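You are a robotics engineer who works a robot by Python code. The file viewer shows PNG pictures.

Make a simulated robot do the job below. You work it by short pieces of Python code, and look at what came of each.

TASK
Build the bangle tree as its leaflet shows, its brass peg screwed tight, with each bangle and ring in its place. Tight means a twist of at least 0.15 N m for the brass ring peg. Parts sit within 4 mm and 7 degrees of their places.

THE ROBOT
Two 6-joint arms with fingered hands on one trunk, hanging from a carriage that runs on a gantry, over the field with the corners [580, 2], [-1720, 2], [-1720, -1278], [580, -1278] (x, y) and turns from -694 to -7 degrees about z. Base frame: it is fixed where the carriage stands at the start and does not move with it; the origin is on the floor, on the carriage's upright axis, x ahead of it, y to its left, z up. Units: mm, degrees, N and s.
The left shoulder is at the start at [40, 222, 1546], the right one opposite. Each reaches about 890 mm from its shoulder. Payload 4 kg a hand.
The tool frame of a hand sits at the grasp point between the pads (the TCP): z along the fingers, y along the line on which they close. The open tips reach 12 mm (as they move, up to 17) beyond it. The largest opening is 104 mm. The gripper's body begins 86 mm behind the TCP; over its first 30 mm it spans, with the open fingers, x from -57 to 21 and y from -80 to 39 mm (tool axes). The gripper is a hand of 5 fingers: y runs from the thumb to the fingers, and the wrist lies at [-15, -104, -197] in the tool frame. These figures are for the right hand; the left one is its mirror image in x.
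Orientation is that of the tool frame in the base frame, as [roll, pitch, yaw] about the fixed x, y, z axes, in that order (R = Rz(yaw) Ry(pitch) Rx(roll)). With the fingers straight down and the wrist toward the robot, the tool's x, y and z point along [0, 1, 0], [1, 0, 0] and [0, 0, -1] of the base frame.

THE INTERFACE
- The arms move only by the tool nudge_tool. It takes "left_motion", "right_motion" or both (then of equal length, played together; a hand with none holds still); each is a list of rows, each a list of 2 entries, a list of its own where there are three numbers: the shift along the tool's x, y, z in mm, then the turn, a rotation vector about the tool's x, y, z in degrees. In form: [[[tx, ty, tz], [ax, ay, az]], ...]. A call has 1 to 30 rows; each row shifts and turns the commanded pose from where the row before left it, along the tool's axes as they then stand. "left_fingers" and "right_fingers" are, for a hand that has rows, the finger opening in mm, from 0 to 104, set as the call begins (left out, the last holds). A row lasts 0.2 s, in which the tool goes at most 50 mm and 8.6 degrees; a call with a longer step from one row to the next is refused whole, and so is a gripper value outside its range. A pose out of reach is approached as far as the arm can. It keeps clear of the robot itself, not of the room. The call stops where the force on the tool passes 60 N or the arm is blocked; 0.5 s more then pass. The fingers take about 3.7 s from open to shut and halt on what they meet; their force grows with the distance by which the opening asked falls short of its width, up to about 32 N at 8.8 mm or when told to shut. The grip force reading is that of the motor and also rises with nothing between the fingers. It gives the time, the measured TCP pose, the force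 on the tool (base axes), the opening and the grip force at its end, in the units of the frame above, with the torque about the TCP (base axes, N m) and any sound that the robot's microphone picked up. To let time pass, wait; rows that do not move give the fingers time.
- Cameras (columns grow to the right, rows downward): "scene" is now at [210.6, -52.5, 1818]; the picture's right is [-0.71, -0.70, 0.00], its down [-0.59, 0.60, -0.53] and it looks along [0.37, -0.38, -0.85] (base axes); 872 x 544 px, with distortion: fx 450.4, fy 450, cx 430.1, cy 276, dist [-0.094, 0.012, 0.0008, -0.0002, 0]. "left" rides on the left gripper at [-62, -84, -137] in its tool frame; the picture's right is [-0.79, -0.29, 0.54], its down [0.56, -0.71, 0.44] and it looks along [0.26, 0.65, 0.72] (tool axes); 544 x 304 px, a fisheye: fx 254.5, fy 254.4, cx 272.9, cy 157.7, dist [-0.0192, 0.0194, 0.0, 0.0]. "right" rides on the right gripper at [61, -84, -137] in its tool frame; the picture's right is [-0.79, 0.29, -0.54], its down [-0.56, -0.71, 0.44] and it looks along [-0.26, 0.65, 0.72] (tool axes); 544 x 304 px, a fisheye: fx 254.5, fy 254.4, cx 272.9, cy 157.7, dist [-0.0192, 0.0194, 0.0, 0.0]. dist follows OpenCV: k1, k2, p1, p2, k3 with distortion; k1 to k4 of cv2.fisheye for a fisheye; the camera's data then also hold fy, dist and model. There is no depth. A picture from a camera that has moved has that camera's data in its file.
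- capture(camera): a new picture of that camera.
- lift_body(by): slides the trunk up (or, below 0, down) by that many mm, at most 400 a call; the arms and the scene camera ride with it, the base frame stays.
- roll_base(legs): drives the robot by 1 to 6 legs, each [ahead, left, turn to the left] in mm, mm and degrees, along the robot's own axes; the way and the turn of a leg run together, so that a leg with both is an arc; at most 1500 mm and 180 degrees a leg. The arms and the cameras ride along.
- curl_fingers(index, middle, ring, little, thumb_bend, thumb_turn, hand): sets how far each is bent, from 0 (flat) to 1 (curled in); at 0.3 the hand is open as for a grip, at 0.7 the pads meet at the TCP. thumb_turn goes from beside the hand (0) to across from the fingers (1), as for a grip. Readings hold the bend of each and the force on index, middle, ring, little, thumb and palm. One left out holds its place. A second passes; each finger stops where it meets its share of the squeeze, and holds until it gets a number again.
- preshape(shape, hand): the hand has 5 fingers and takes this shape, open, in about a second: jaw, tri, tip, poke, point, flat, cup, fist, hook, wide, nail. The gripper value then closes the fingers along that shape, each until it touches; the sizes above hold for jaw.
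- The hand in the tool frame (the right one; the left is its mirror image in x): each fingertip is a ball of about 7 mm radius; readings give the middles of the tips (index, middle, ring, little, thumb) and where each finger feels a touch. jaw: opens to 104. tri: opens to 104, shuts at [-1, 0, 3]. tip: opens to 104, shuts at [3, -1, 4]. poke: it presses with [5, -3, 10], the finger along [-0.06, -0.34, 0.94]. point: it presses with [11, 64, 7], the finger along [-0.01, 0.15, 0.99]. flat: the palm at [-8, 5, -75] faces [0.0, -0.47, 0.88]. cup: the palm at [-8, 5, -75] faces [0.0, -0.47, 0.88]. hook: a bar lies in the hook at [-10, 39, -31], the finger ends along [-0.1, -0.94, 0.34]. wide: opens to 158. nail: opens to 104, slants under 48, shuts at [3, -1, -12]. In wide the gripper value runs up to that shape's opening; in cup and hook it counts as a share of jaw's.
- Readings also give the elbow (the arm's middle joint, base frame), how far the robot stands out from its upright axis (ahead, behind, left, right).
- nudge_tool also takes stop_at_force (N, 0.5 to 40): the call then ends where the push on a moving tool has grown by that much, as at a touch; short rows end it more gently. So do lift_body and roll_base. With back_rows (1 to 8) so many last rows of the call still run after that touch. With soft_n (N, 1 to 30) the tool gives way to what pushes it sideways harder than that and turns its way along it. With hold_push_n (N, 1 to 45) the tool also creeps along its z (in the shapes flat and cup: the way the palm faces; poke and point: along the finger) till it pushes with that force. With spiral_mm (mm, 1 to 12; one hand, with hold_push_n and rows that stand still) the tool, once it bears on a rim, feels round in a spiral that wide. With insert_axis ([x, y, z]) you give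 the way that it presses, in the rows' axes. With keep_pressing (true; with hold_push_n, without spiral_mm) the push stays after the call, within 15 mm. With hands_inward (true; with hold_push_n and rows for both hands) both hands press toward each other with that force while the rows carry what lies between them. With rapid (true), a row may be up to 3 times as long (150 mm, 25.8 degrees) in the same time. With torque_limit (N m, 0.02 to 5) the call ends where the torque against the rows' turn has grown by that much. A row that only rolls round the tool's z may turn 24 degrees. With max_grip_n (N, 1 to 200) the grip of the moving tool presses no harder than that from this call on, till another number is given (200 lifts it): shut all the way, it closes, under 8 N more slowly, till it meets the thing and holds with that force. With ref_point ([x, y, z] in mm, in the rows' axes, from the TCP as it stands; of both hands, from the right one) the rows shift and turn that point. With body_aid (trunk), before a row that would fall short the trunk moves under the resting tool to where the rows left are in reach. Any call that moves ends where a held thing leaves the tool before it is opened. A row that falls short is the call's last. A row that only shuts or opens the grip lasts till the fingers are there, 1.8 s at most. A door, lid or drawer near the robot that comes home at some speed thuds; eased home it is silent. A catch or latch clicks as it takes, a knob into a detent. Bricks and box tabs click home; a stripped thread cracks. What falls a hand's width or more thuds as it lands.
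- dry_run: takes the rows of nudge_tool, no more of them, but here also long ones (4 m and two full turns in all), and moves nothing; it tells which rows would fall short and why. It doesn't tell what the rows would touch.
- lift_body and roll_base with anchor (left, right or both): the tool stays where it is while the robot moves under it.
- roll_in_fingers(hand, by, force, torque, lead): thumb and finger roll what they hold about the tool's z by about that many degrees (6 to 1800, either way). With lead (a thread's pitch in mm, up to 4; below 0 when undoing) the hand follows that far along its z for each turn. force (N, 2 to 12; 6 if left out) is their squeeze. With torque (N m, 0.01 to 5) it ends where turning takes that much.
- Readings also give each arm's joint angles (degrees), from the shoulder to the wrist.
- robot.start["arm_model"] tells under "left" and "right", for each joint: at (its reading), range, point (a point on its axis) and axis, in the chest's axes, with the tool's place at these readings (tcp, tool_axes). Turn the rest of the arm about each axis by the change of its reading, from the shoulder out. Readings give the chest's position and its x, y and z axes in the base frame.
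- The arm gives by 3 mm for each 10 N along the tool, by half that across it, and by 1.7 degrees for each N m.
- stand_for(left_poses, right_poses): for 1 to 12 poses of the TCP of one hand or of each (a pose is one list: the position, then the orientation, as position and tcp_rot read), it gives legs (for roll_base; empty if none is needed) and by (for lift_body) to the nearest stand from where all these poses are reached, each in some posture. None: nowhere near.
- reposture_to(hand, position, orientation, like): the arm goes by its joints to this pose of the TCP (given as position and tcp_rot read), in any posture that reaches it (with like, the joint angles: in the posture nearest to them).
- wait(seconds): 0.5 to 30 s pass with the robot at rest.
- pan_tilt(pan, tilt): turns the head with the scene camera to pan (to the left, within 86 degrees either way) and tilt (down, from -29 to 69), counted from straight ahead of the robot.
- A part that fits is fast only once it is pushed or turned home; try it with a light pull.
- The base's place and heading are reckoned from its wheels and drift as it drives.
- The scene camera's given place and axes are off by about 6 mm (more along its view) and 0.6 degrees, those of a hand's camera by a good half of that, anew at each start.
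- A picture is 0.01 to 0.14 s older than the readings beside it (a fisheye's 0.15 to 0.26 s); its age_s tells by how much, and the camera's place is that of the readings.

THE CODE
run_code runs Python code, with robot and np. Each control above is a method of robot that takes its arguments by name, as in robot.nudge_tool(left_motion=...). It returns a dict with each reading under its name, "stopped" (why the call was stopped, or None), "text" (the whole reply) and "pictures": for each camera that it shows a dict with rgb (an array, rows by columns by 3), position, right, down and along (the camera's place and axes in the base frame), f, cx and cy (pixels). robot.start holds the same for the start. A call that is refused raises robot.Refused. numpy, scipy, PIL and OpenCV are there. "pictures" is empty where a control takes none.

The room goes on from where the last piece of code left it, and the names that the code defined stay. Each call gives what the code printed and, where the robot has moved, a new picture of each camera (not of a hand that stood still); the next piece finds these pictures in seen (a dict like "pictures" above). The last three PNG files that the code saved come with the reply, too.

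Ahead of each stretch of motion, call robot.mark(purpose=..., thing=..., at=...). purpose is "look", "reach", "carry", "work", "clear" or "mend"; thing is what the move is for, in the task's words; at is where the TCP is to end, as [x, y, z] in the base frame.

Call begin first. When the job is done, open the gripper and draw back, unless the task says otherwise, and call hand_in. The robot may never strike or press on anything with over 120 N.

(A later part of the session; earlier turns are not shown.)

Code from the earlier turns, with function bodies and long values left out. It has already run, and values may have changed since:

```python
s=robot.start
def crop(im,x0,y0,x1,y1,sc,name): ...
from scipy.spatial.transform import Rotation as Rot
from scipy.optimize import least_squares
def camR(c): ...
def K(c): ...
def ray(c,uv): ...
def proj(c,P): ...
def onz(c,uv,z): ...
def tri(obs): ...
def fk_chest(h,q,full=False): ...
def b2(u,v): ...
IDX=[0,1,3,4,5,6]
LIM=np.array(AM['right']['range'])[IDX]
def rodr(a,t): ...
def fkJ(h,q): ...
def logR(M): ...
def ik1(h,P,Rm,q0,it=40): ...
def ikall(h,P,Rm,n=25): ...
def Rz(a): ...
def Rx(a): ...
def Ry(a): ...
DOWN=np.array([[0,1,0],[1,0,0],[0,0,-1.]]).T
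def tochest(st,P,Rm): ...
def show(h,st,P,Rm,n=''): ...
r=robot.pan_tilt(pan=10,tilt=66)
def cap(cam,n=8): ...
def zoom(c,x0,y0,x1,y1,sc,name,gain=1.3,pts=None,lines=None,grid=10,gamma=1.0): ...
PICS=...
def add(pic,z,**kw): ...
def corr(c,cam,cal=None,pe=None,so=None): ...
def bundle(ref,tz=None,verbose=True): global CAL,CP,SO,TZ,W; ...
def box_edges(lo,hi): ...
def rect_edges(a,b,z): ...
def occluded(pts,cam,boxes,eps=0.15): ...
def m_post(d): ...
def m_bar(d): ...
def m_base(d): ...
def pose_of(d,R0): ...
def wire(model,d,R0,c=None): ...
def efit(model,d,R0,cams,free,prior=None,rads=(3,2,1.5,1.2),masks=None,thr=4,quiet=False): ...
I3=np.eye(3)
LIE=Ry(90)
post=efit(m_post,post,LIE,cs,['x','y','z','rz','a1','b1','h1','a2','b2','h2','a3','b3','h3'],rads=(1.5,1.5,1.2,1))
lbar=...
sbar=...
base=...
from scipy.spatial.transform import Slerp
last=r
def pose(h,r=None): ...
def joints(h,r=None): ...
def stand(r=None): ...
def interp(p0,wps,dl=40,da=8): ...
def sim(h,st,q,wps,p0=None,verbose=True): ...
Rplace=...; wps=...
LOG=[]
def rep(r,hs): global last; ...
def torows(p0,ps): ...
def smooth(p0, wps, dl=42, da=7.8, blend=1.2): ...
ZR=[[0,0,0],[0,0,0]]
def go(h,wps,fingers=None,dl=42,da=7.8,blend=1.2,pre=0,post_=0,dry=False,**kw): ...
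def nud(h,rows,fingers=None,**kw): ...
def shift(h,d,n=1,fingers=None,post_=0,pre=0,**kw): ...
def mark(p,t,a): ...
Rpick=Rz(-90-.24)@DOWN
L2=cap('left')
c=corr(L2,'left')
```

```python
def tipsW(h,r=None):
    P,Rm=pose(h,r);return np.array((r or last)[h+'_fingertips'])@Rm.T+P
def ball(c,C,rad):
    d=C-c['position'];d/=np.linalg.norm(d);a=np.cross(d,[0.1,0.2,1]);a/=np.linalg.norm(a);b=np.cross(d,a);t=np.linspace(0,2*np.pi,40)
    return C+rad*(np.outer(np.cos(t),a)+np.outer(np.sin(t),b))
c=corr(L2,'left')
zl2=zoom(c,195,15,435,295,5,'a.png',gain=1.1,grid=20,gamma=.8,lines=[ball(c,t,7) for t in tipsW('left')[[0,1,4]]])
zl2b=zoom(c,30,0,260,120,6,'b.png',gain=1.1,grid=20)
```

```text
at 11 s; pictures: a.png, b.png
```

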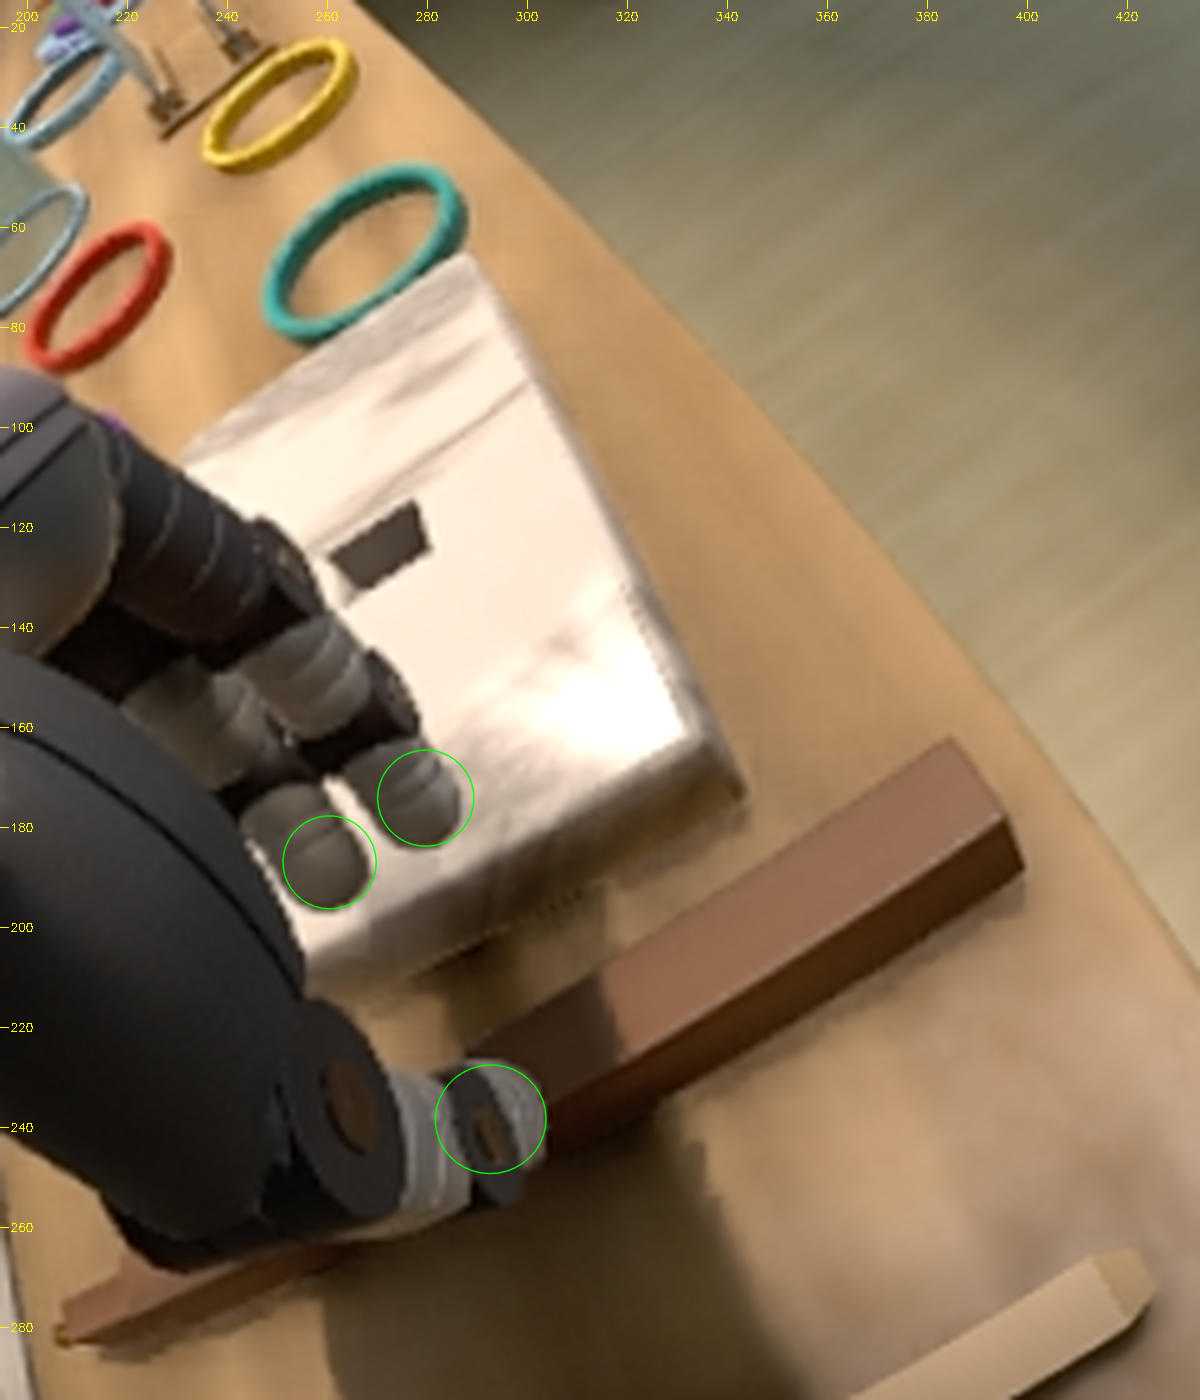

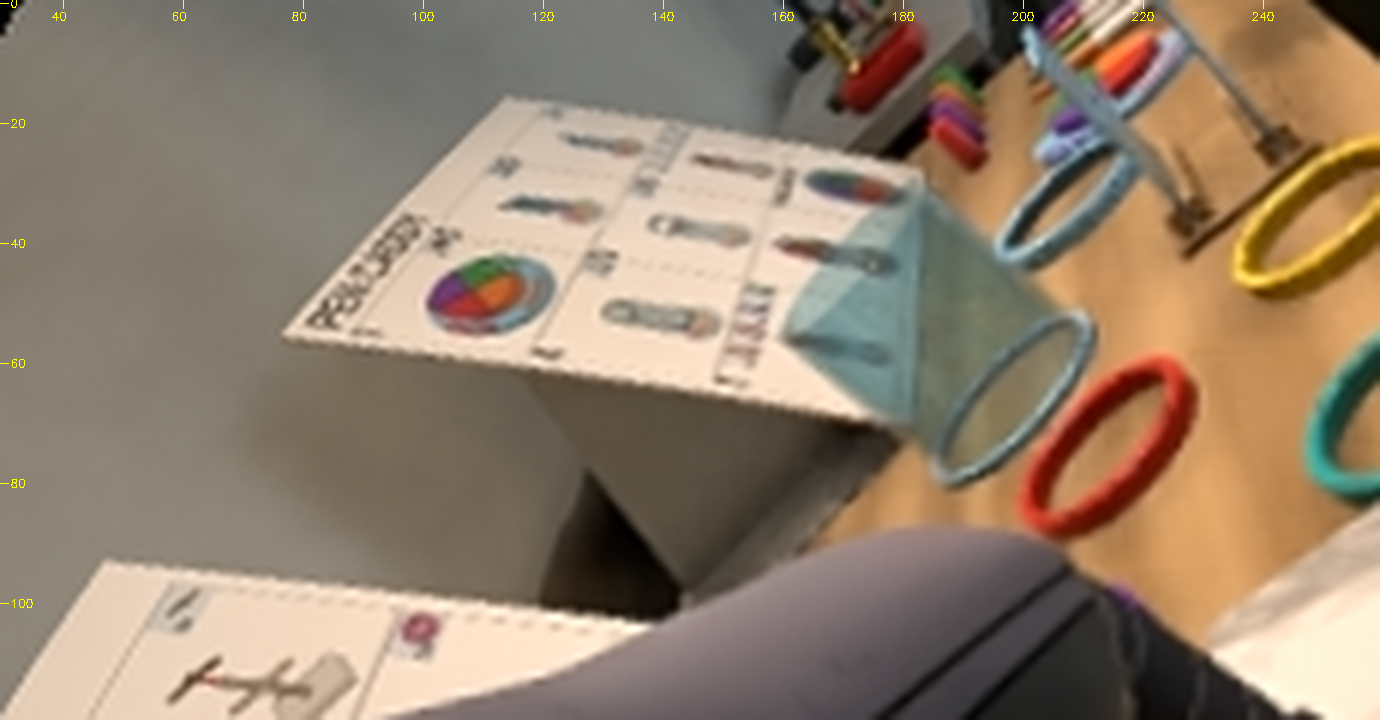

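```python
PICS['L2']=(L2,'left',1)
add('L2',zl2,pButtL=(1004,816),pButtR=(950,734),hNR=(417,496),hNL=(434,549),hFR=(324,556),bNR=(470,252),bNL=(712,735),teal=(364,251),red=(99,296),yellow=(280,105),stud=(53,1337))
add('L2',zl2b,cTL=(279,335),leafTR=(104,560),cBR=(925,166),cBL=(912,428))
bundle(1)
cs=[CP['L2'],CP['L1'],CP['S1'],CP['L0'],CP['R0'],CP['S0']]
mk=lambda u:(u[:,0]>306)|(u[:,1]>269)
post=efit(m_post,post,LIE,cs,['x','y','z','rz','a1','b1','h1','a2','b2','h2','a3','b3','h3'],rads=(2,1.5,1.2,1),masks=[mk]+[None]*5)
base=efit(m_base,base,I3,cs[:3],['x','y','z','rz','a','b','ha','hb'],rads=(2,1.5,1.2,1),masks=[lambda u:u[:,0]>258,None,None])
```

```text
cal {'scene': array([ 9.09,  1.1 ,  7.29,  0.09, -0.08, -0.3 , -0.07, -0.42, -0.65]), 'left': array([-0.86,  2.17, -1.97,  0.09, -0.06,  0.1 , -0.06,  0.59, -0.17]), 'right': array([ 0.16, -0.15, -0.66, -0.09, -0.05,  0.08, -0.07, -0.  ,  0.3 ])} 
stands {0: array([ 0.89,  0.09, -0.04])} table 763.7299868908241 +- 2.453402445926006
S0 rms 0.31 [ 0.09  0.06 -0.02 -0.   -0.01 -0.04] [('gTL', [-0.1, -1.3])]
R0 rms 0.39 [ 0.1   0.1   0.42  0.04 -0.07 -0.01] [('pegtip', [1.2, -0.9])]
L0 rms 0.25 [-0.15 -0.15 -0.22  0.05  0.07  0.11] []
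S1 rms 0.23 [ 0.06 -0.49 -0.13  0.02 -0.    0.  ] []
R1 rms 0.10 [-0.11 -0.09 -0.33 -0.07  0.05  0.04] []
L1 rms 0.26 [-0.11  0.42 -0.44  0.13 -0.02  0.06] [('bNL', [1.0, 0.4])]
L2 rms 0.33 [ 0.12  0.16  0.76 -0.15 -0.06 -0.14] [('bNL', [-1.4, 0.0])]
Lhub [ 577.03 -156.39  784.99] [1.38 1.19 2.62]
Shub [585.22 -69.16 785.04] [1.45 1.39 2.58]
bFL [ 608.57 -282.27  788.75] [1.32 1.17 2.35]
bFR [ 590.52 -449.44  788.55] [1.42 1.37 2.34]
bNL [ 510.27 -271.41  788.48] [1.1  1.07 2.33]
bNR [ 492.08 -438.32  788.34] [1.25 1.31 2.34]
bring [ 606.52 -879.79  774.48] [2.85 4.17 6.2 ]
cBL [ 716.3  -788.72  767.01] [2.37 2.47 2.63]
cBR [  714.06 -1210.86   767.13] [3.4  4.73 2.66]
cTL [ 867.95 -789.8  1027.45] [2.83 2.68 2.6 ]
d1L [ 556.79 -730.32  862.27] [1.82 1.94 2.25]
d1R [ 556.97 -806.7   862.01] [2.28 2.17 2.48]
d2L [ 508.76 -730.13  861.44] [1.72 1.91 2.24]
d2R [ 509.01 -806.86  861.14] [1.97 2.12 2.4 ]
disc [ 565.75 -995.11  784.3 ] [2.98 5.38 6.82]
gBL [ 721.95 -430.36  777.26] [1.85 1.53 2.66]
gBR [ 716.26 -545.11  794.46] [2.9  1.97 5.38]
gTL [ 755.99 -429.99  835.2 ] [2.14 1.57 3.  ]
gTR [ 756.32 -547.49  835.48] [2.26 1.83 3.02]
hFL [ 562.8  -353.72  788.77] [1.3  1.25 2.35]
hFR [ 562.5  -371.58  788.8 ] [1.24 1.26 2.34]
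hNL [ 538.36 -350.48  788.76] [1.17 1.19 2.34]
hNR [ 536.57 -368.66  788.62] [1.18 1.21 2.34]
leafBL [ 717.33 -177.64  767.  ] [1.74 1.41 2.62]
leafBR [ 716.04 -598.65  767.08] [2.05 1.89 2.64]
leafTL [ 869.28 -176.87 1026.95] [2.09 1.84 2.36]
leafTR [ 868.16 -599.71 1026.94] [2.34 2.04 2.33]
pButtL [ 475.69 -228.37  784.65] [1.06 1.04 2.46]
pButtR [ 475.25 -245.32  786.02] [1.06 1.04 2.42]
pStepL [ 574.7  -228.54  786.7 ] [1.43 1.15 2.88]
pStepR [ 574.88 -245.49  786.85] [1.4  1.16 2.8 ]
pTipR [ 686.67 -241.99  781.45] [1.84 1.33 2.82]
pegtip [ 655.85 -291.46  813.34] [1.56 1.26 2.61]
pink [706.96 -94.03 767.08] [1.71 1.52 2.52]
purple [ 654.88 -508.87  767.3 ] [1.69 1.62 2.51]
red [ 618.26 -617.93  767.8 ] [1.74 1.8  2.48]
silver [ 708.13 -642.82  766.76] [2.08 1.99 2.54]
stud [ 696.08 -236.98  776.64] [1.71 1.3  2.62]
tFL [910.47 -19.18 763.37] [2.67 2.15 2.58]
tNL [459.94 -19.48 763.58] [1.51 1.56 2.53]
tNR [  456.41 -1315.32   763.74] [3.28 5.17 2.55]
teal [ 518.67 -507.47  767.89] [1.38 1.45 2.44]
x56 [ 765.45 -287.37  849.32] [1.86 1.43 2.52]
yellow [ 513.25 -649.94  768.04] [1.6  1.78 2.44]
{'x': 475.15, 'y': -236.49, 'z': 774.3, 'rz': -0.2, 'a1': 25.26, 'b1': 17.88, 'h1': 99.23, 'a2': 20.64, 'b2': 13.51, 'h2': 189.9, 'a3': 13.5, 'b3': 9.84, 'h3': 212.22} n [285, 362, 229, 86, 165, 170] mad 0.14
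{'x': 550.11, 'y': -360.29, 'z': 788.77, 'rz': -6.27, 'a': 99.1, 'b': 169.63, 'ha': 24.29, 'hb': 18.39} n [170, 221, 204] mad 0.24
at 11 s; pictures: none, as the robot has not moved
```

```python
mark('reach','post of the bangle tree',(553,-236.5,779))
go('left',[((553.2,-236.6,778.5),Rpick)],dl=22)
nud('left',[ZR]*3,fingers=0)
L3=cap('left');rL3=last
c=corr(L3,'left');zoom(c,136,60,544,304,4,'a.png',gain=1.2,gamma=.8,grid=20,lines=wire(m_post,post,LIE,c)+wire(m_base,base,I3,c)+[ball(c,t,7) for t in tipsW('left')[[0,1,4]]])
```

```text
t 12.3 stopped: None
  left [554.7, -236.8, 786.4] [178.6, -0.3, -0.7] F [-7.9, 1.9, 27.4] M [-1.08, -0.27, -0.28] open 36.5 grip 0.1 [0.0, 26.4, 0.1, 0.1, 0.0, 0.0] 
   tips [[-8.4, 23.7, 3.6], [9.7, 22.5, 1.8], [25.8, -7.4, -55.2], [41.9, -8.8, -62.0], [-0.2, -25.4, 3.3]] q [8.0, 7.2, 0.0, 79.6, 45.6, -89.1, -93.4]
   | left_touch: [-, [10.1, 39.7, -0.1], -, -, -]
   | left joints allow a turn about the tool's z of: [80.0, -100.0]
t 14.6 stopped: None
  left [552.1, -237.6, 777.1] [-179.9, 0.1, 0.0] F [-0.5, -0.9, 0.2] M [-0.05, 0.04, -0.02] open 12.0 grip 32.1 [14.6, 15.3, 0.0, 0.0, 29.5, 0.0] 
   tips [[-6.7, 12.9, 4.1], [10.5, 13.2, 2.6], [27.1, -5.9, -63.2], [42.0, -8.2, -69.2], [-0.2, -12.9, 1.5]] q [8.1, 6.4, 0.0, 78.1, 43.2, -88.1, -93.4]
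   | left_mean force: [-1.37, 1.31, 7.21]
   | left_touch: [[-7.4, 8.8, 3.2], [9.5, 9.4, 3.1], -, -, [-0.3, -8.9, 1.9]]
   | right_mean force: [-0.02, 0.08, 0.14]
   | left joints allow a turn about the tool's z of: [80.0, -100.0]
at 15 s; pictures: scene, left, a.png
```

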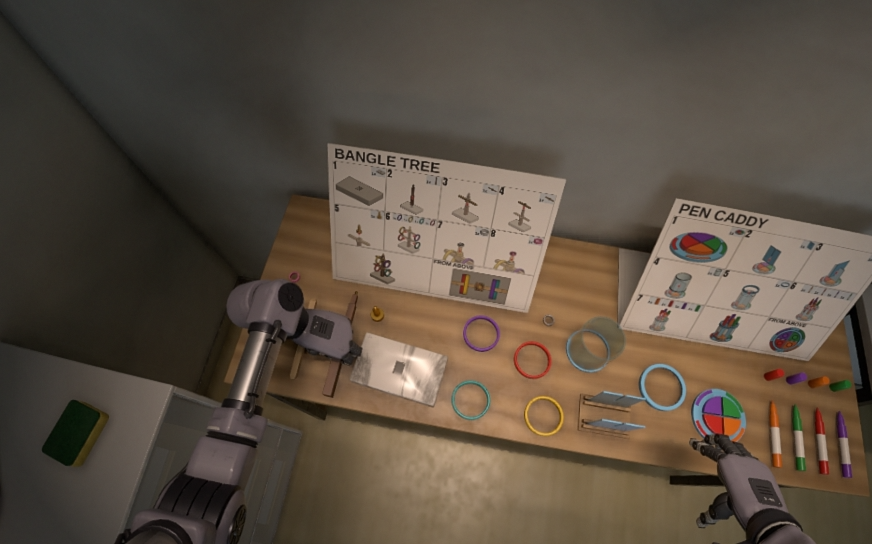

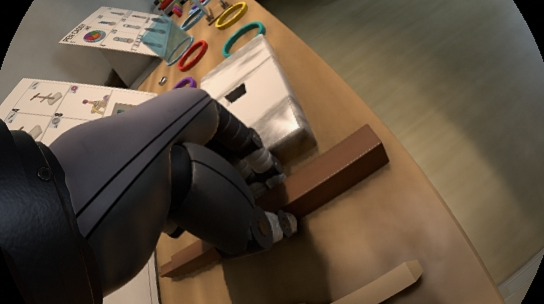

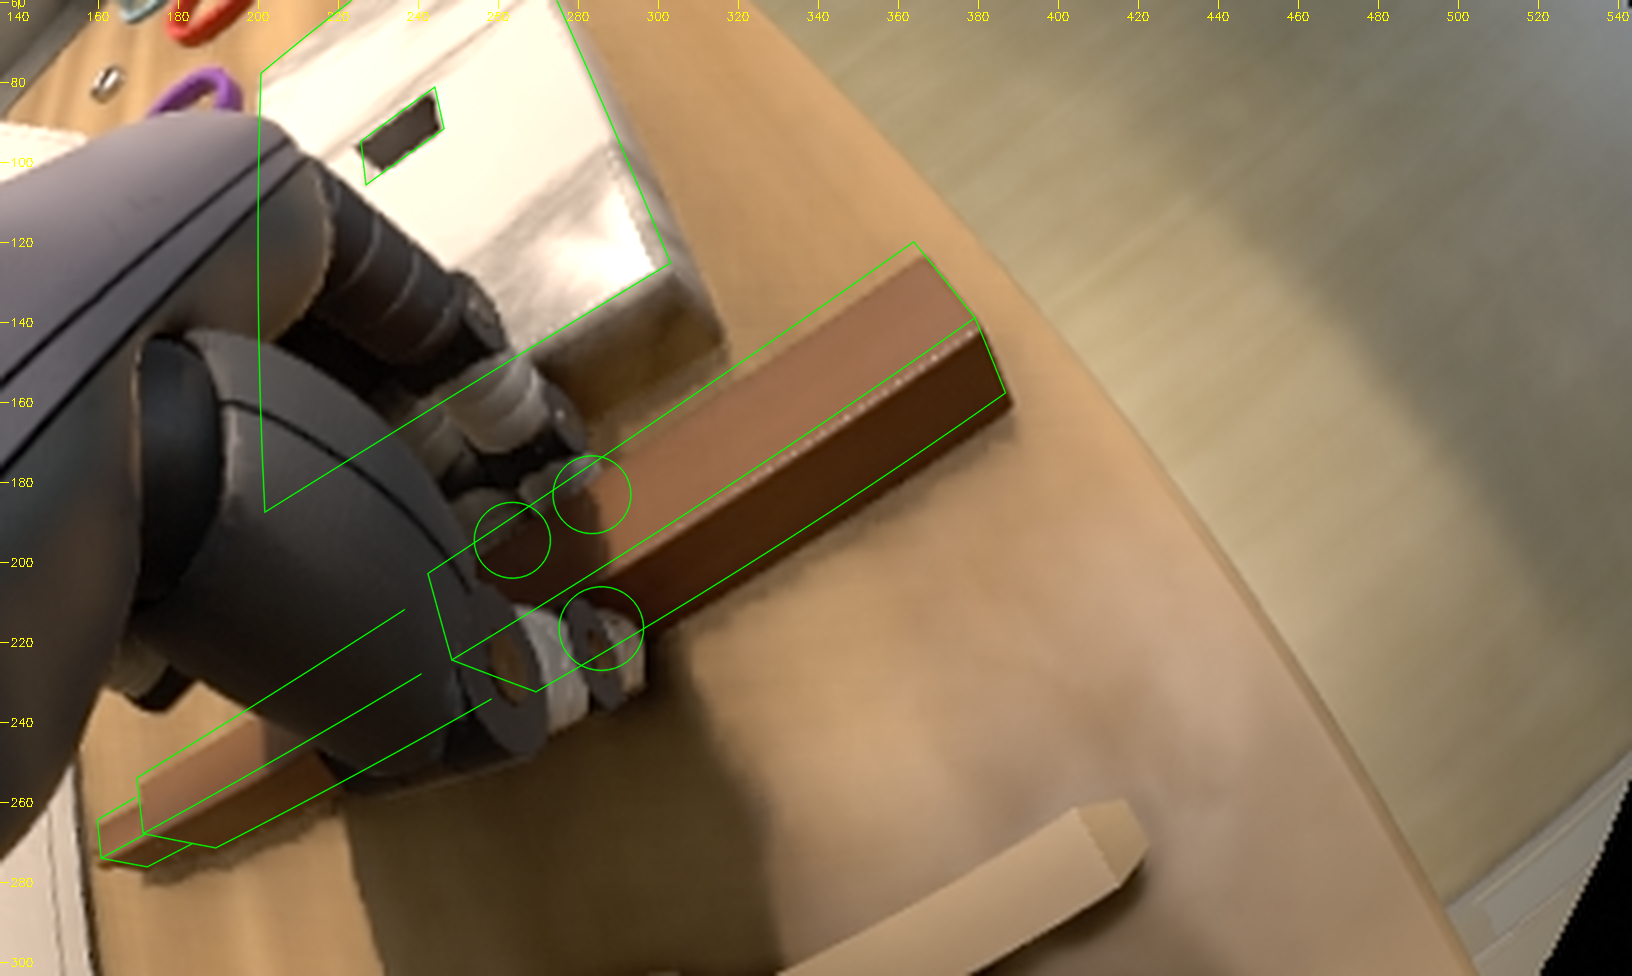

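```python
Rplace=Rz(-6.27)@Ry(-90)@Rz(-90)@DOWN
st=stand()
def fkW(h,q,st):
    p,rr,_,ps=fkJ(h,q);A=Rz(st[3]);return A@p+st[:3],A@rr,ps@A.T+st[:3]
def jpath(h,qa,qb,st,pts):
    for t in np.linspace(0,1,9):
        P,Rm,ps=fkW(h,qa+(qb-qa)*t,st);print(np.round(P),[np.round(P+Rm@np.array(p)).tolist() for p in pts],'wrist',np.round(ps[4]))
qa,_=ik1('left',*tochest(st,(540,-240,850),Rpick),joints('left'))
qb,e=ik1('left',*tochest(st,(550,-360,892),Rplace),[-16,-4,63,-58,56,-54]);print(qa,qb,e)
jpath('left',qa,qb,st,[(-78,0,0),(145,0,0),(-62,-84,-137)])
print(fkW('left',joints('left'),st)[0],pose('left')[0])
```

```text
[  3.72   7.95  96.73  45.5  -97.97 -83.3 ] [-20.02  -4.4   75.32 -62.85  52.38 -45.87] 0.00013100655470534383
[ 540. -240.  850.] [[462.0, -240.0, 850.0], [685.0, -241.0, 850.0], [478.0, -156.0, 987.0]] wrist [ 555. -136. 1047.]
[ 571. -203.  814.] [[497.0, -223.0, 801.0], [710.0, -166.0, 837.0], [473.0, -164.0, 950.0]] wrist [ 534. -136. 1024.]
[ 596. -159.  797.] [[531.0, -188.0, 767.0], [718.0, -103.0, 853.0], [471.0, -164.0, 915.0]] wrist [ 512. -140. 1003.]
[ 616. -124.  803.] [[562.0, -153.0, 755.0], [716.0, -69.0, 892.0], [470.0, -159.0, 888.0]] wrist [ 489. -147.  985.]
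[ 631. -112.  825.] [[590.0, -133.0, 763.0], [708.0, -72.0, 942.0], [470.0, -156.0, 869.0]] wrist [ 465. -158.  969.]
[ 639. -133.  854.] [[611.0, -144.0, 782.0], [691.0, -114.0, 988.0], [469.0, -162.0, 857.0]] wrist [ 442. -173.  953.]
[ 634. -188.  879.] [[618.0, -190.0, 803.0], [662.0, -185.0, 1021.0], [464.0, -181.0, 849.0]] wrist [ 418. -190.  938.]
[ 607. -268.  892.] [[602.0, -266.0, 814.0], [616.0, -272.0, 1037.0], [451.0, -216.0, 841.0]] wrist [ 392. -211.  922.]
[ 550. -360.  892.] [[550.0, -360.0, 814.0], [550.0, -360.0, 1037.0], [423.0, -262.0, 830.0]] wrist [ 365. -235.  907.]
[ 551.16 -237.04  777.27] [ 552.1 -237.6  777.1]
at 15 s; pictures: none, as the robot has not moved
```

```python
def wristpath(h,st,qa,qb,ctrl,n=None,wq=0.45,dl=42,da=7.5):
    # joint-space geodesic (tool turn + joint travel) whose TCP follows a Bezier curve
    from math import comb
    N=14;ts=np.linspace(0,1,N+1);C=np.array([fkW(h,qa,st)[0]]+list(ctrl)+[fkW(h,qb,st)[0]],float);m=len(C)-1
    bez=lambda t:sum(comb(m,i)*t**i*(1-t)**(m-i)*C[i] for i in range(m+1))
    Q0=qa+np.outer(ts,qb-qa)
    def res(x):
        Q=np.r_[[qa],x.reshape(-1,6),[qb]];F=[fkW(h,q,st) for q in Q];r=[]
        for i in range(1,N):r.append((F[i][0]-bez(ts[i]))*1.0)
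        for i in range(N):r+=[np.degrees(logR(F[i][1].T@F[i+1][1])),wq*(Q[i+1]-Q[i])]
        return np.concatenate(r)
    lo=np.tile(LIM[:,0]+2,N-1);hi=np.tile(LIM[:,1]-2,N-1)
    o=least_squares(res,np.clip(Q0[1:-1].ravel(),lo+.1,hi-.1),bounds=(lo,hi),max_nfev=25);Q=np.r_[[qa],o.x.reshape(-1,6),[qb]]
    from scipy.interpolate import CubicSpline
    cs_=CubicSpline(ts,Q)
    for n in range(8,60):
        u=np.linspace(0,1,n+1);v=np.minimum(1,np.minimum(np.arange(n)+1,n-np.arange(n))/2.0);tt=np.r_[0,np.cumsum(v)]/v.sum()
        F=[fkW(h,cs_(t),st)[:2] for t in tt];rows=np.array(torows(F[0],F[1:]))
        if np.linalg.norm(rows[:,0],axis=1).max()<dl and np.linalg.norm(rows[:,1],axis=1).max()<da:break
    return F,cs_(tt)
qa,_=ik1('left',*tochest(st,(552,-237.5,825),Rpick),joints('left'))
F,Q=wristpath('left',st,qa,qb,[(545,-237,920),(550,-330,930)])
for (P,Rm),q in zip(F,Q):print(np.round(q),np.round(P),[np.round(P+Rm@np.array(p)).tolist() for p in [(-78,0,0),(145,0,0),(-62,-84,-137)]])
p0=pose('left');rows=torows(p0,[(p0[0]+[0,0,10],p0[1]),(p0[0]+[0,0,28],p0[1])]+F)
print(len(rows),robot.dry_run(left_motion=rows)['text'])
```

```text
[  6.   7.  89.  45. -95. -87.] [ 552. -237.  825.] [[474.0, -237.0, 825.0], [697.0, -238.0, 825.0], [490.0, -153.0, 962.0]]
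[  5.   7.  91.  44. -94. -86.] [ 552. -237.  828.] [[474.0, -238.0, 826.0], [697.0, -236.0, 830.0], [486.0, -155.0, 964.0]]
[  3.   7.  94.  43. -92. -85.] [ 552. -238.  832.] [[474.0, -241.0, 828.0], [696.0, -231.0, 841.0], [478.0, -159.0, 967.0]]
[  1.   7.  98.  43. -90. -84.] [ 551. -238.  837.] [[474.0, -244.0, 830.0], [695.0, -227.0, 851.0], [470.0, -163.0, 969.0]]
[ -1.   7. 101.  41. -87. -83.] [ 551. -239.  842.] [[474.0, -247.0, 831.0], [694.0, -223.0, 862.0], [462.0, -167.0, 971.0]]
[ -3.   7. 103.  40. -85. -82.] [ 551. -239.  846.] [[475.0, -250.0, 833.0], [692.0, -219.0, 872.0], [455.0, -172.0, 973.0]]
[ -5.   6. 106.  39. -83. -81.] [ 550. -240.  851.] [[475.0, -253.0, 834.0], [690.0, -216.0, 882.0], [448.0, -177.0, 974.0]]
[ -6.   6. 108.  37. -80. -81.] [ 550. -241.  855.] [[476.0, -257.0, 835.0], [687.0, -212.0, 891.0], [441.0, -182.0, 974.0]]
[ -8.   5. 110.  36. -77. -80.] [ 550. -242.  859.] [[477.0, -260.0, 837.0], [685.0, -209.0, 901.0], [434.0, -188.0, 974.0]]
[-10.   4. 112.  34. -75. -80.] [ 550. -243.  863.] [[479.0, -264.0, 838.0], [681.0, -205.0, 910.0], [427.0, -193.0, 973.0]]
[-12.   3. 113.  32. -72. -79.] [ 550. -245.  866.] [[480.0, -267.0, 838.0], [678.0, -202.0, 919.0], [422.0, -199.0, 972.0]]
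[-13.   2. 115.  31. -69. -79.] [ 549. -246.  870.] [[482.0, -271.0, 839.0], [674.0, -199.0, 927.0], [416.0, -206.0, 971.0]]
[-15.   0. 116.  29. -66. -79.] [ 549. -248.  874.] [[484.0, -275.0, 840.0], [670.0, -197.0, 935.0], [411.0, -212.0, 970.0]]
[-16.  -1. 117.  28. -64. -80.] [ 549. -250.  877.] [[486.0, -280.0, 841.0], [666.0, -196.0, 944.0], [406.0, -219.0, 968.0]]
[-18.  -3. 118.  26. -61. -80.] [ 549. -253.  881.] [[488.0, -284.0, 843.0], [661.0, -195.0, 951.0], [402.0, -226.0, 966.0]]
[-19.  -4. 118.  24. -58. -81.] [ 549. -255.  884.] [[491.0, -288.0, 843.0], [656.0, -193.0, 958.0], [398.0, -234.0, 963.0]]
[-20.  -6. 119.  23. -54. -81.] [ 549. -256.  886.] [[493.0, -292.0, 844.0], [651.0, -191.0, 965.0], [394.0, -241.0, 960.0]]
[-21.  -8. 119.  21. -51. -81.] [ 548. -256.  888.] [[496.0, -294.0, 843.0], [645.0, -187.0, 970.0], [391.0, -248.0, 957.0]]
[-23. -10. 119.  19. -47. -81.] [ 548. -257.  889.] [[499.0, -296.0, 843.0], [639.0, -183.0, 975.0], [388.0, -256.0, 953.0]]
[-24. -12. 119.  18. -44. -82.] [ 548. -259.  891.] [[502.0, -300.0, 843.0], [633.0, -182.0, 980.0], [386.0, -264.0, 950.0]]
[-24. -14. 119.  17. -41. -84.] [ 548. -264.  895.] [[505.0, -307.0, 846.0], [629.0, -186.0, 987.0], [385.0, -273.0, 948.0]]
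[-25. -16. 119.  19. -39. -87.] [ 550. -274.  901.] [[509.0, -317.0, 850.0], [626.0, -193.0, 994.0], [384.0, -283.0, 948.0]]
[-26. -18. 120.  20. -37. -89.] [ 552. -281.  906.] [[513.0, -326.0, 855.0], [623.0, -199.0, 1001.0], [385.0, -293.0, 947.0]]
[-26. -20. 119.  20. -34. -90.] [ 553. -282.  907.] [[518.0, -328.0, 854.0], [619.0, -197.0, 1004.0], [386.0, -300.0, 943.0]]
[-27. -21. 116.  15. -27. -87.] [ 552. -270.  900.] [[522.0, -317.0, 846.0], [609.0, -182.0, 1001.0], [386.0, -302.0, 932.0]]
[-27. -21. 111.   5. -17. -80.] [ 549. -250.  892.] [[526.0, -296.0, 834.0], [592.0, -163.0, 1000.0], [386.0, -301.0, 915.0]]
[-28. -22. 105.  -8.  -4. -69.] [ 548. -239.  892.] [[532.0, -283.0, 830.0], [577.0, -159.0, 1009.0], [387.0, -300.0, 898.0]]
[-28. -21.  99. -22.   9. -58.] [ 550. -253.  899.] [[539.0, -292.0, 832.0], [569.0, -179.0, 1022.0], [387.0, -307.0, 884.0]]
[-28. -21.  94. -33.  18. -50.] [ 550. -281.  904.] [[541.0, -318.0, 836.0], [567.0, -212.0, 1030.0], [385.0, -318.0, 875.0]]
[-29. -21.  92. -38.  24. -46.] [ 549. -301.  906.] [[539.0, -337.0, 837.0], [565.0, -235.0, 1033.0], [382.0, -327.0, 870.0]]
[-29. -21.  91. -40.  25. -45.] [ 548. -307.  907.] [[539.0, -342.0, 838.0], [564.0, -243.0, 1036.0], [381.0, -328.0, 869.0]]
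[-29. -20.  92. -40.  25. -47.] [ 548. -304.  910.] [[539.0, -337.0, 840.0], [564.0, -242.0, 1040.0], [381.0, -324.0, 870.0]]
[-29. -20.  92. -39.  25. -48.] [ 549. -299.  911.] [[541.0, -330.0, 841.0], [564.0, -240.0, 1043.0], [382.0, -319.0, 871.0]]
[-29. -20.  92. -39.  25. -49.] [ 549. -298.  913.] [[541.0, -328.0, 841.0], [564.0, -242.0, 1045.0], [383.0, -316.0, 871.0]]
[-29. -19.  91. -41.  26. -48.] [ 549. -301.  913.] [[542.0, -330.0, 841.0], [564.0, -247.0, 1047.0], [383.0, -314.0, 869.0]]
[-29. -18.  91. -42.  28. -48.] [ 549. -306.  913.] [[542.0, -334.0, 840.0], [563.0, -255.0, 1048.0], [384.0, -313.0, 866.0]]
[-28. -18.  90. -44.  30. -47.] [ 549. -312.  913.] [[541.0, -338.0, 840.0], [563.0, -263.0, 1048.0], [384.0, -312.0, 864.0]]
[-28. -17.  89. -45.  31. -46.] [ 549. -316.  912.] [[541.0, -341.0, 839.0], [563.0, -269.0, 1049.0], [384.0, -310.0, 861.0]]
[-28. -16.  88. -46.  33. -46.] [ 549. -318.  912.] [[541.0, -342.0, 838.0], [562.0, -275.0, 1050.0], [385.0, -308.0, 860.0]]
[-28. -16.  88. -47.  34. -46.] [ 549. -321.  912.] [[542.0, -343.0, 838.0], [562.0, -280.0, 1050.0], [386.0, -305.0, 858.0]]
[-27. -15.  87. -48.  35. -46.] [ 549. -323.  912.] [[542.0, -344.0, 837.0], [562.0, -284.0, 1051.0], [387.0, -302.0, 856.0]]
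[-27. -14.  86. -49.  36. -46.] [ 549. -326.  911.] [[543.0, -345.0, 836.0], [562.0, -290.0, 1051.0], [389.0, -300.0, 855.0]]
[-27. -14.  86. -50.  37. -46.] [ 549. -329.  911.] [[543.0, -346.0, 835.0], [561.0, -295.0, 1051.0], [390.0, -298.0, 853.0]]
[-26. -13.  85. -51.  38. -46.] [ 549. -331.  910.] [[543.0, -348.0, 834.0], [561.0, -301.0, 1051.0], [392.0, -295.0, 851.0]]
[-26. -12.  84. -52.  39. -46.] [ 549. -334.  909.] [[544.0, -350.0, 833.0], [560.0, -306.0, 1051.0], [393.0, -293.0, 849.0]]
[-26. -11.  84. -53.  41. -45.] [ 550. -337.  908.] [[544.0, -351.0, 832.0], [559.0, -311.0, 1051.0], [395.0, -290.0, 847.0]]
[-25. -11.  83. -54.  42. -45.] [ 550. -340.  907.] [[545.0, -352.0, 830.0], [559.0, -317.0, 1050.0], [397.0, -288.0, 846.0]]
[-25. -10.  82. -55.  43. -45.] [ 550. -342.  906.] [[545.0, -353.0, 829.0], [558.0, -322.0, 1049.0], [400.0, -285.0, 844.0]]
[-24.  -9.  81. -56.  44. -45.] [ 550. -345.  905.] [[546.0, -354.0, 828.0], [557.0, -326.0, 1048.0], [402.0, -282.0, 842.0]]
[-24.  -9.  81. -57.  45. -45.] [ 550. -347.  903.] [[546.0, -355.0, 826.0], [557.0, -331.0, 1047.0], [404.0, -280.0, 840.0]]
[-23.  -8.  80. -58.  46. -45.] [ 550. -349.  902.] [[547.0, -356.0, 824.0], [556.0, -336.0, 1046.0], [407.0, -277.0, 839.0]]
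[-23.  -7.  79. -59.  47. -45.] [ 550. -351.  900.] [[547.0, -357.0, 823.0], [555.0, -341.0, 1045.0], [409.0, -274.0, 837.0]]
[-22.  -7.  78. -60.  48. -46.] [ 550. -354.  899.] [[548.0, -358.0, 821.0], [554.0, -345.0, 1043.0], [412.0, -272.0, 836.0]]
[-22.  -6.  77. -60.  50. -46.] [ 550. -356.  897.] [[548.0, -359.0, 819.0], [553.0, -350.0, 1042.0], [415.0, -269.0, 834.0]]
[-21.  -5.  77. -61.  51. -46.] [ 550. -357.  895.] [[549.0, -359.0, 817.0], [552.0, -354.0, 1040.0], [418.0, -266.0, 832.0]]
[-20.  -5.  76. -62.  52. -46.] [ 550. -359.  893.] [[550.0, -360.0, 815.0], [551.0, -358.0, 1038.0], [421.0, -263.0, 831.0]]
[-20.  -4.  75. -63.  52. -46.] [ 550. -360.  892.] [[550.0, -360.0, 814.0], [550.0, -360.0, 1037.0], [423.0, -262.0, 830.0]]
Traceback (most recent call last):
  File "code20", line 26, in <module>
    print(len(rows),robot.dry_run(left_motion=rows)['text'])
                    ~~~~~~~~~~~~~^^^^^^^^^^^^^^^^^^
Refused: the rows must be a list of 1 to 30 entries
at 15 s; pictures: none, as the robot has not moved
```

```python
from math import comb
def wristpath(h,st,qa,qb,ctrl,dl=42,da=8.0):
    C=np.array([fkW(h,qa,st)[0]]+list(ctrl)+[fkW(h,qb,st)[0]],float);m=len(C)-1
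    bez=lambda t:sum(comb(m,i)*t**i*(1-t)**(m-i)*C[i] for i in range(m+1))
    Q=[];q=qa.copy()
    for t in np.linspace(0,1,121):
        q=q.copy();q[3:]=(qa+(qb-qa)*t)[3:];Pc=tochest(st,bez(t),I3)[0]
        for _ in range(6):
            p,_r,J,_p=fkJ(h,q);q[:3]+=np.degrees(np.linalg.solve(J[:3,:3],(Pc-p)/300))
        Q.append(q)
    Q=np.array(Q);F=[fkW(h,q,st)[:2] for q in Q];rows=np.array(torows(F[0],F[1:]))
    S=np.r_[0,np.cumsum(np.maximum(np.linalg.norm(rows[:,0],axis=1)/dl,np.linalg.norm(rows[:,1],axis=1)/da))]
    n=int(np.ceil(S[-1]+.5));v=np.ones(n);v[-1]=.5;tt=np.r_[0,np.cumsum(v)]/v.sum()*S[-1]
    Q=np.array([np.interp(tt,S,Q[:,k]) for k in range(6)]).T
    return [fkW(h,q,st)[:2] for q in Q],Q
F,Q=wristpath('left',st,qa,qb,[(570,-205,900),(600,-190,920)])
for (P,Rm),q in zip(F,Q):print(np.round(q),np.round(P),[np.round(P+Rm@np.array(p)).tolist() for p in [(-78,0,0),(145,0,0),(-62,-84,-137)]])
p0=pose('left');rows=torows(p0,[(p0[0]+[0,0,8],p0[1]),(p0[0]+[0,0,26],p0[1])]+F)
print(len(rows),robot.dry_run(left_motion=rows[:30])['text'])
```

```text
[  6.   7.  89.  45. -95. -87.] [ 552. -237.  825.] [[474.0, -237.0, 825.0], [697.0, -238.0, 825.0], [490.0, -153.0, 962.0]]
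[  2.   7.  97.  41. -89. -86.] [ 554. -234.  833.] [[477.0, -239.0, 824.0], [698.0, -226.0, 849.0], [473.0, -161.0, 966.0]]
[ -3.   6. 103.  36. -83. -84.] [ 556. -230.  841.] [[481.0, -241.0, 825.0], [697.0, -212.0, 872.0], [456.0, -171.0, 968.0]]
[ -7.   4. 107.  32. -77. -82.] [ 559. -227.  850.] [[487.0, -243.0, 826.0], [693.0, -197.0, 895.0], [442.0, -181.0, 968.0]]
[-10.   2. 111.  26. -70. -80.] [ 562. -223.  858.] [[494.0, -245.0, 827.0], [688.0, -182.0, 917.0], [431.0, -192.0, 966.0]]
[-13.  -0. 113.  21. -63. -78.] [ 565. -220.  866.] [[502.0, -249.0, 829.0], [680.0, -168.0, 936.0], [422.0, -205.0, 962.0]]
[-16.  -4. 114.  15. -55. -76.] [ 567. -218.  874.] [[512.0, -252.0, 831.0], [671.0, -156.0, 955.0], [416.0, -219.0, 957.0]]
[-18.  -7. 114.   9. -46. -74.] [ 570. -217.  881.] [[523.0, -255.0, 833.0], [659.0, -146.0, 971.0], [413.0, -235.0, 950.0]]
[-20. -12. 112.   2. -37. -71.] [ 573. -217.  888.] [[534.0, -259.0, 835.0], [646.0, -140.0, 987.0], [413.0, -252.0, 942.0]]
[-21. -16. 110.  -6. -26. -68.] [ 576. -221.  895.] [[546.0, -263.0, 837.0], [631.0, -142.0, 1003.0], [415.0, -270.0, 930.0]]
[-23. -19. 105. -15. -13. -64.] [ 577. -229.  900.] [[556.0, -268.0, 837.0], [618.0, -156.0, 1019.0], [415.0, -285.0, 914.0]]
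[-24. -20. 100. -24.  -1. -61.] [ 577. -240.  903.] [[560.0, -273.0, 834.0], [608.0, -179.0, 1031.0], [412.0, -290.0, 897.0]]
[-24. -19.  95. -31.   9. -58.] [ 576. -253.  904.] [[562.0, -279.0, 832.0], [602.0, -205.0, 1038.0], [409.0, -288.0, 882.0]]
[-25. -16.  92. -37.  17. -56.] [ 574. -266.  904.] [[562.0, -286.0, 829.0], [595.0, -230.0, 1043.0], [406.0, -283.0, 869.0]]
[-25. -14.  88. -42.  24. -54.] [ 571. -280.  903.] [[561.0, -294.0, 827.0], [588.0, -255.0, 1045.0], [404.0, -276.0, 859.0]]
[-24. -11.  85. -47.  30. -52.] [ 567. -295.  901.] [[560.0, -304.0, 824.0], [581.0, -279.0, 1045.0], [405.0, -269.0, 851.0]]
[-24.  -9.  83. -51.  37. -50.] [ 563. -311.  899.] [[558.0, -316.0, 822.0], [573.0, -302.0, 1044.0], [408.0, -263.0, 844.0]]
[-23.  -7.  80. -56.  43. -49.] [ 559. -329.  897.] [[556.0, -331.0, 819.0], [564.0, -325.0, 1042.0], [413.0, -260.0, 838.0]]
[-21.  -5.  77. -61.  49. -47.] [ 553. -349.  894.] [[552.0, -350.0, 816.0], [555.0, -348.0, 1039.0], [419.0, -260.0, 833.0]]
[-20.  -4.  75. -63.  52. -46.] [ 550. -360.  892.] [[550.0, -360.0, 814.0], [550.0, -360.0, 1037.0], [423.0, -262.0, 830.0]]
22 left hand would fall short: row 12, 13, 14, 15 (row 12: the arm would meet the robot's body; short by 8.0 mm and 8.0 degrees; another posture of the arm reaches the last pose; with body_aid the robot looks for a place from which the rows are in reach)
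left fingertips at the last pose, as now bent (base frame): [[554.0, -372.0, 885.0], [553.0, -372.0, 902.0], [489.0, -346.0, 919.0], [484.0, -343.0, 934.0], [555.0, -346.0, 892.0]]
at 15 s; pictures: scene
```

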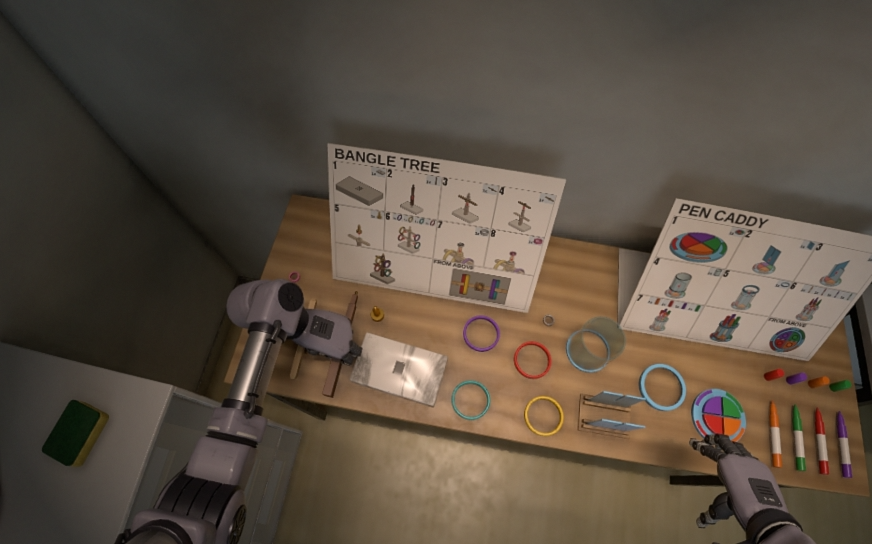

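```python
F,Q=wristpath('left',st,qa,qb,[(565,-205,900),(610,-70,925)])
for (P,Rm),q in zip(F[::2],Q[::2]):print(np.round(q),np.round(P),[np.round(P+Rm@np.array(p)).tolist() for p in [(-78,0,0),(145,0,0),(-62,-84,-137)]])
p0=pose('left');rows=torows(p0,[(p0[0]+[0,0,8],p0[1]),(p0[0]+[0,0,26],p0[1])]+F)
print(len(rows),robot.dry_run(left_motion=rows[:30])['text'])
```

```text
[  6.   7.  89.  45. -95. -87.] [ 552. -237.  825.] [[474.0, -237.0, 825.0], [697.0, -238.0, 825.0], [490.0, -153.0, 962.0]]
[ -3.   6. 103.  37. -84. -84.] [ 555. -229.  841.] [[480.0, -238.0, 825.0], [696.0, -211.0, 871.0], [456.0, -169.0, 968.0]]
[-10.   4. 110.  27. -71. -80.] [ 560. -216.  858.] [[492.0, -236.0, 827.0], [688.0, -177.0, 915.0], [431.0, -184.0, 967.0]]
[-16.  -0. 114.  16. -56. -76.] [ 566. -200.  874.] [[509.0, -230.0, 830.0], [672.0, -144.0, 955.0], [416.0, -200.0, 958.0]]
[-19.  -6. 113.   4. -38. -71.] [ 573. -185.  889.] [[532.0, -220.0, 833.0], [651.0, -119.0, 992.0], [413.0, -217.0, 942.0]]
[-22. -10. 106. -13. -16. -65.] [ 579. -178.  901.] [[553.0, -208.0, 834.0], [628.0, -123.0, 1026.0], [414.0, -226.0, 915.0]]
[-24.  -9.  97. -28.   4. -59.] [ 580. -193.  906.] [[563.0, -209.0, 832.0], [611.0, -164.0, 1045.0], [411.0, -221.0, 885.0]]
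[-24.  -6.  90. -39.  20. -55.] [ 576. -225.  905.] [[565.0, -229.0, 828.0], [595.0, -218.0, 1049.0], [409.0, -213.0, 865.0]]
[-24.  -3.  84. -50.  35. -51.] [ 567. -273.  901.] [[563.0, -271.0, 824.0], [576.0, -277.0, 1046.0], [412.0, -219.0, 850.0]]
[-21.  -4.  77. -60.  49. -47.] [ 554. -341.  894.] [[554.0, -339.0, 816.0], [555.0, -343.0, 1039.0], [421.0, -249.0, 834.0]]
22 every row is in reach
left fingertips at the last pose, as now bent (base frame): [[554.0, -372.0, 885.0], [553.0, -372.0, 902.0], [488.0, -346.0, 919.0], [484.0, -343.0, 934.0], [555.0, -346.0, 892.0]]
at 15 s; pictures: scene
```

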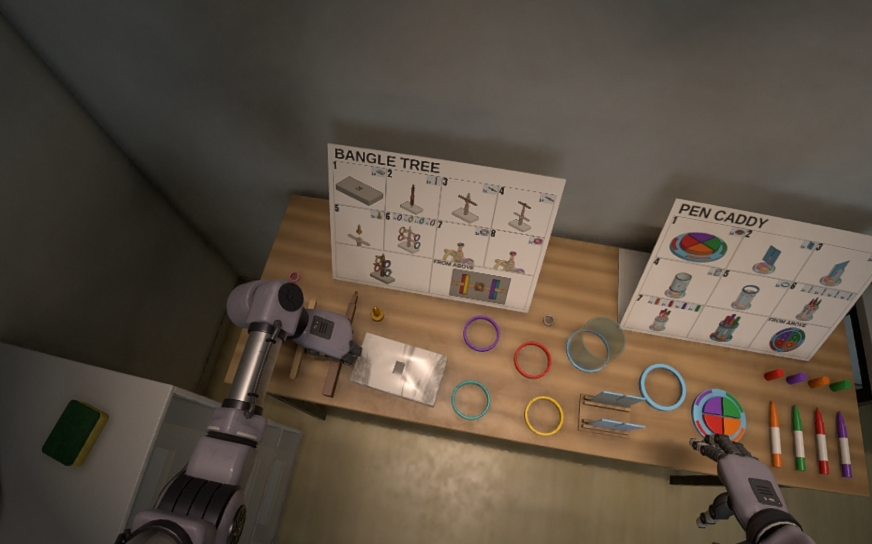

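```python
mark('carry','post of the bangle tree',(550,-360,892))
nud('left',rows)
L4=cap('left');rL4=last;S4=cap('scene',4)
c=corr(L4,'left')
P,Rm=pose('left');b=P+Rm@[-77,0,3]
pin=dict(post,x=b[0],y=b[1],z=b[2],rz=-6.27,a1=24,b1=18,h1=100,a2=20,b2=14,h2=191,a3=14,b3=10,h3=212)
zoom(c,136,0,544,304,4,'a.png',gain=1.2,gamma=.8,grid=20,lines=wire(m_post,pin,I3,c)+wire(m_base,base,I3,c))
```

```text
t 18.9 stopped: None
  left [576.5, -229.7, 907.3] [-171.3, -82.1, 16.0] F [0.2, -0.6, 0.1] M [-0.01, -0.06, -0.02] open 11.9 grip 32.2 [16.4, 14.3, 0.0, 0.0, 30.6, 0.1] 
   tips [[-6.7, 12.9, 4.1], [10.4, 11.8, 3.8], [26.2, -3.4, -65.7], [43.1, -7.4, -69.9], [-1.9, -12.6, 2.1]] q [-26.7, 2.3, 0.0, 110.6, 87.6, -11.7, -173.1]
   | left_touch: [[-7.1, 8.9, 3.9], [9.9, 8.2, 2.8], -, -, [-0.6, -8.9, 2.2]]
   | left hand out of reach, approached as far as the arm can: row 18 (row 18: joint 6 at its end (1 is at the shoulder); short by 17.0 mm and 6.0 degrees)
   | left joints allow a turn about the tool's z of: [0.0, 0.0]
at 19 s; pictures: scene, left, a.png
```

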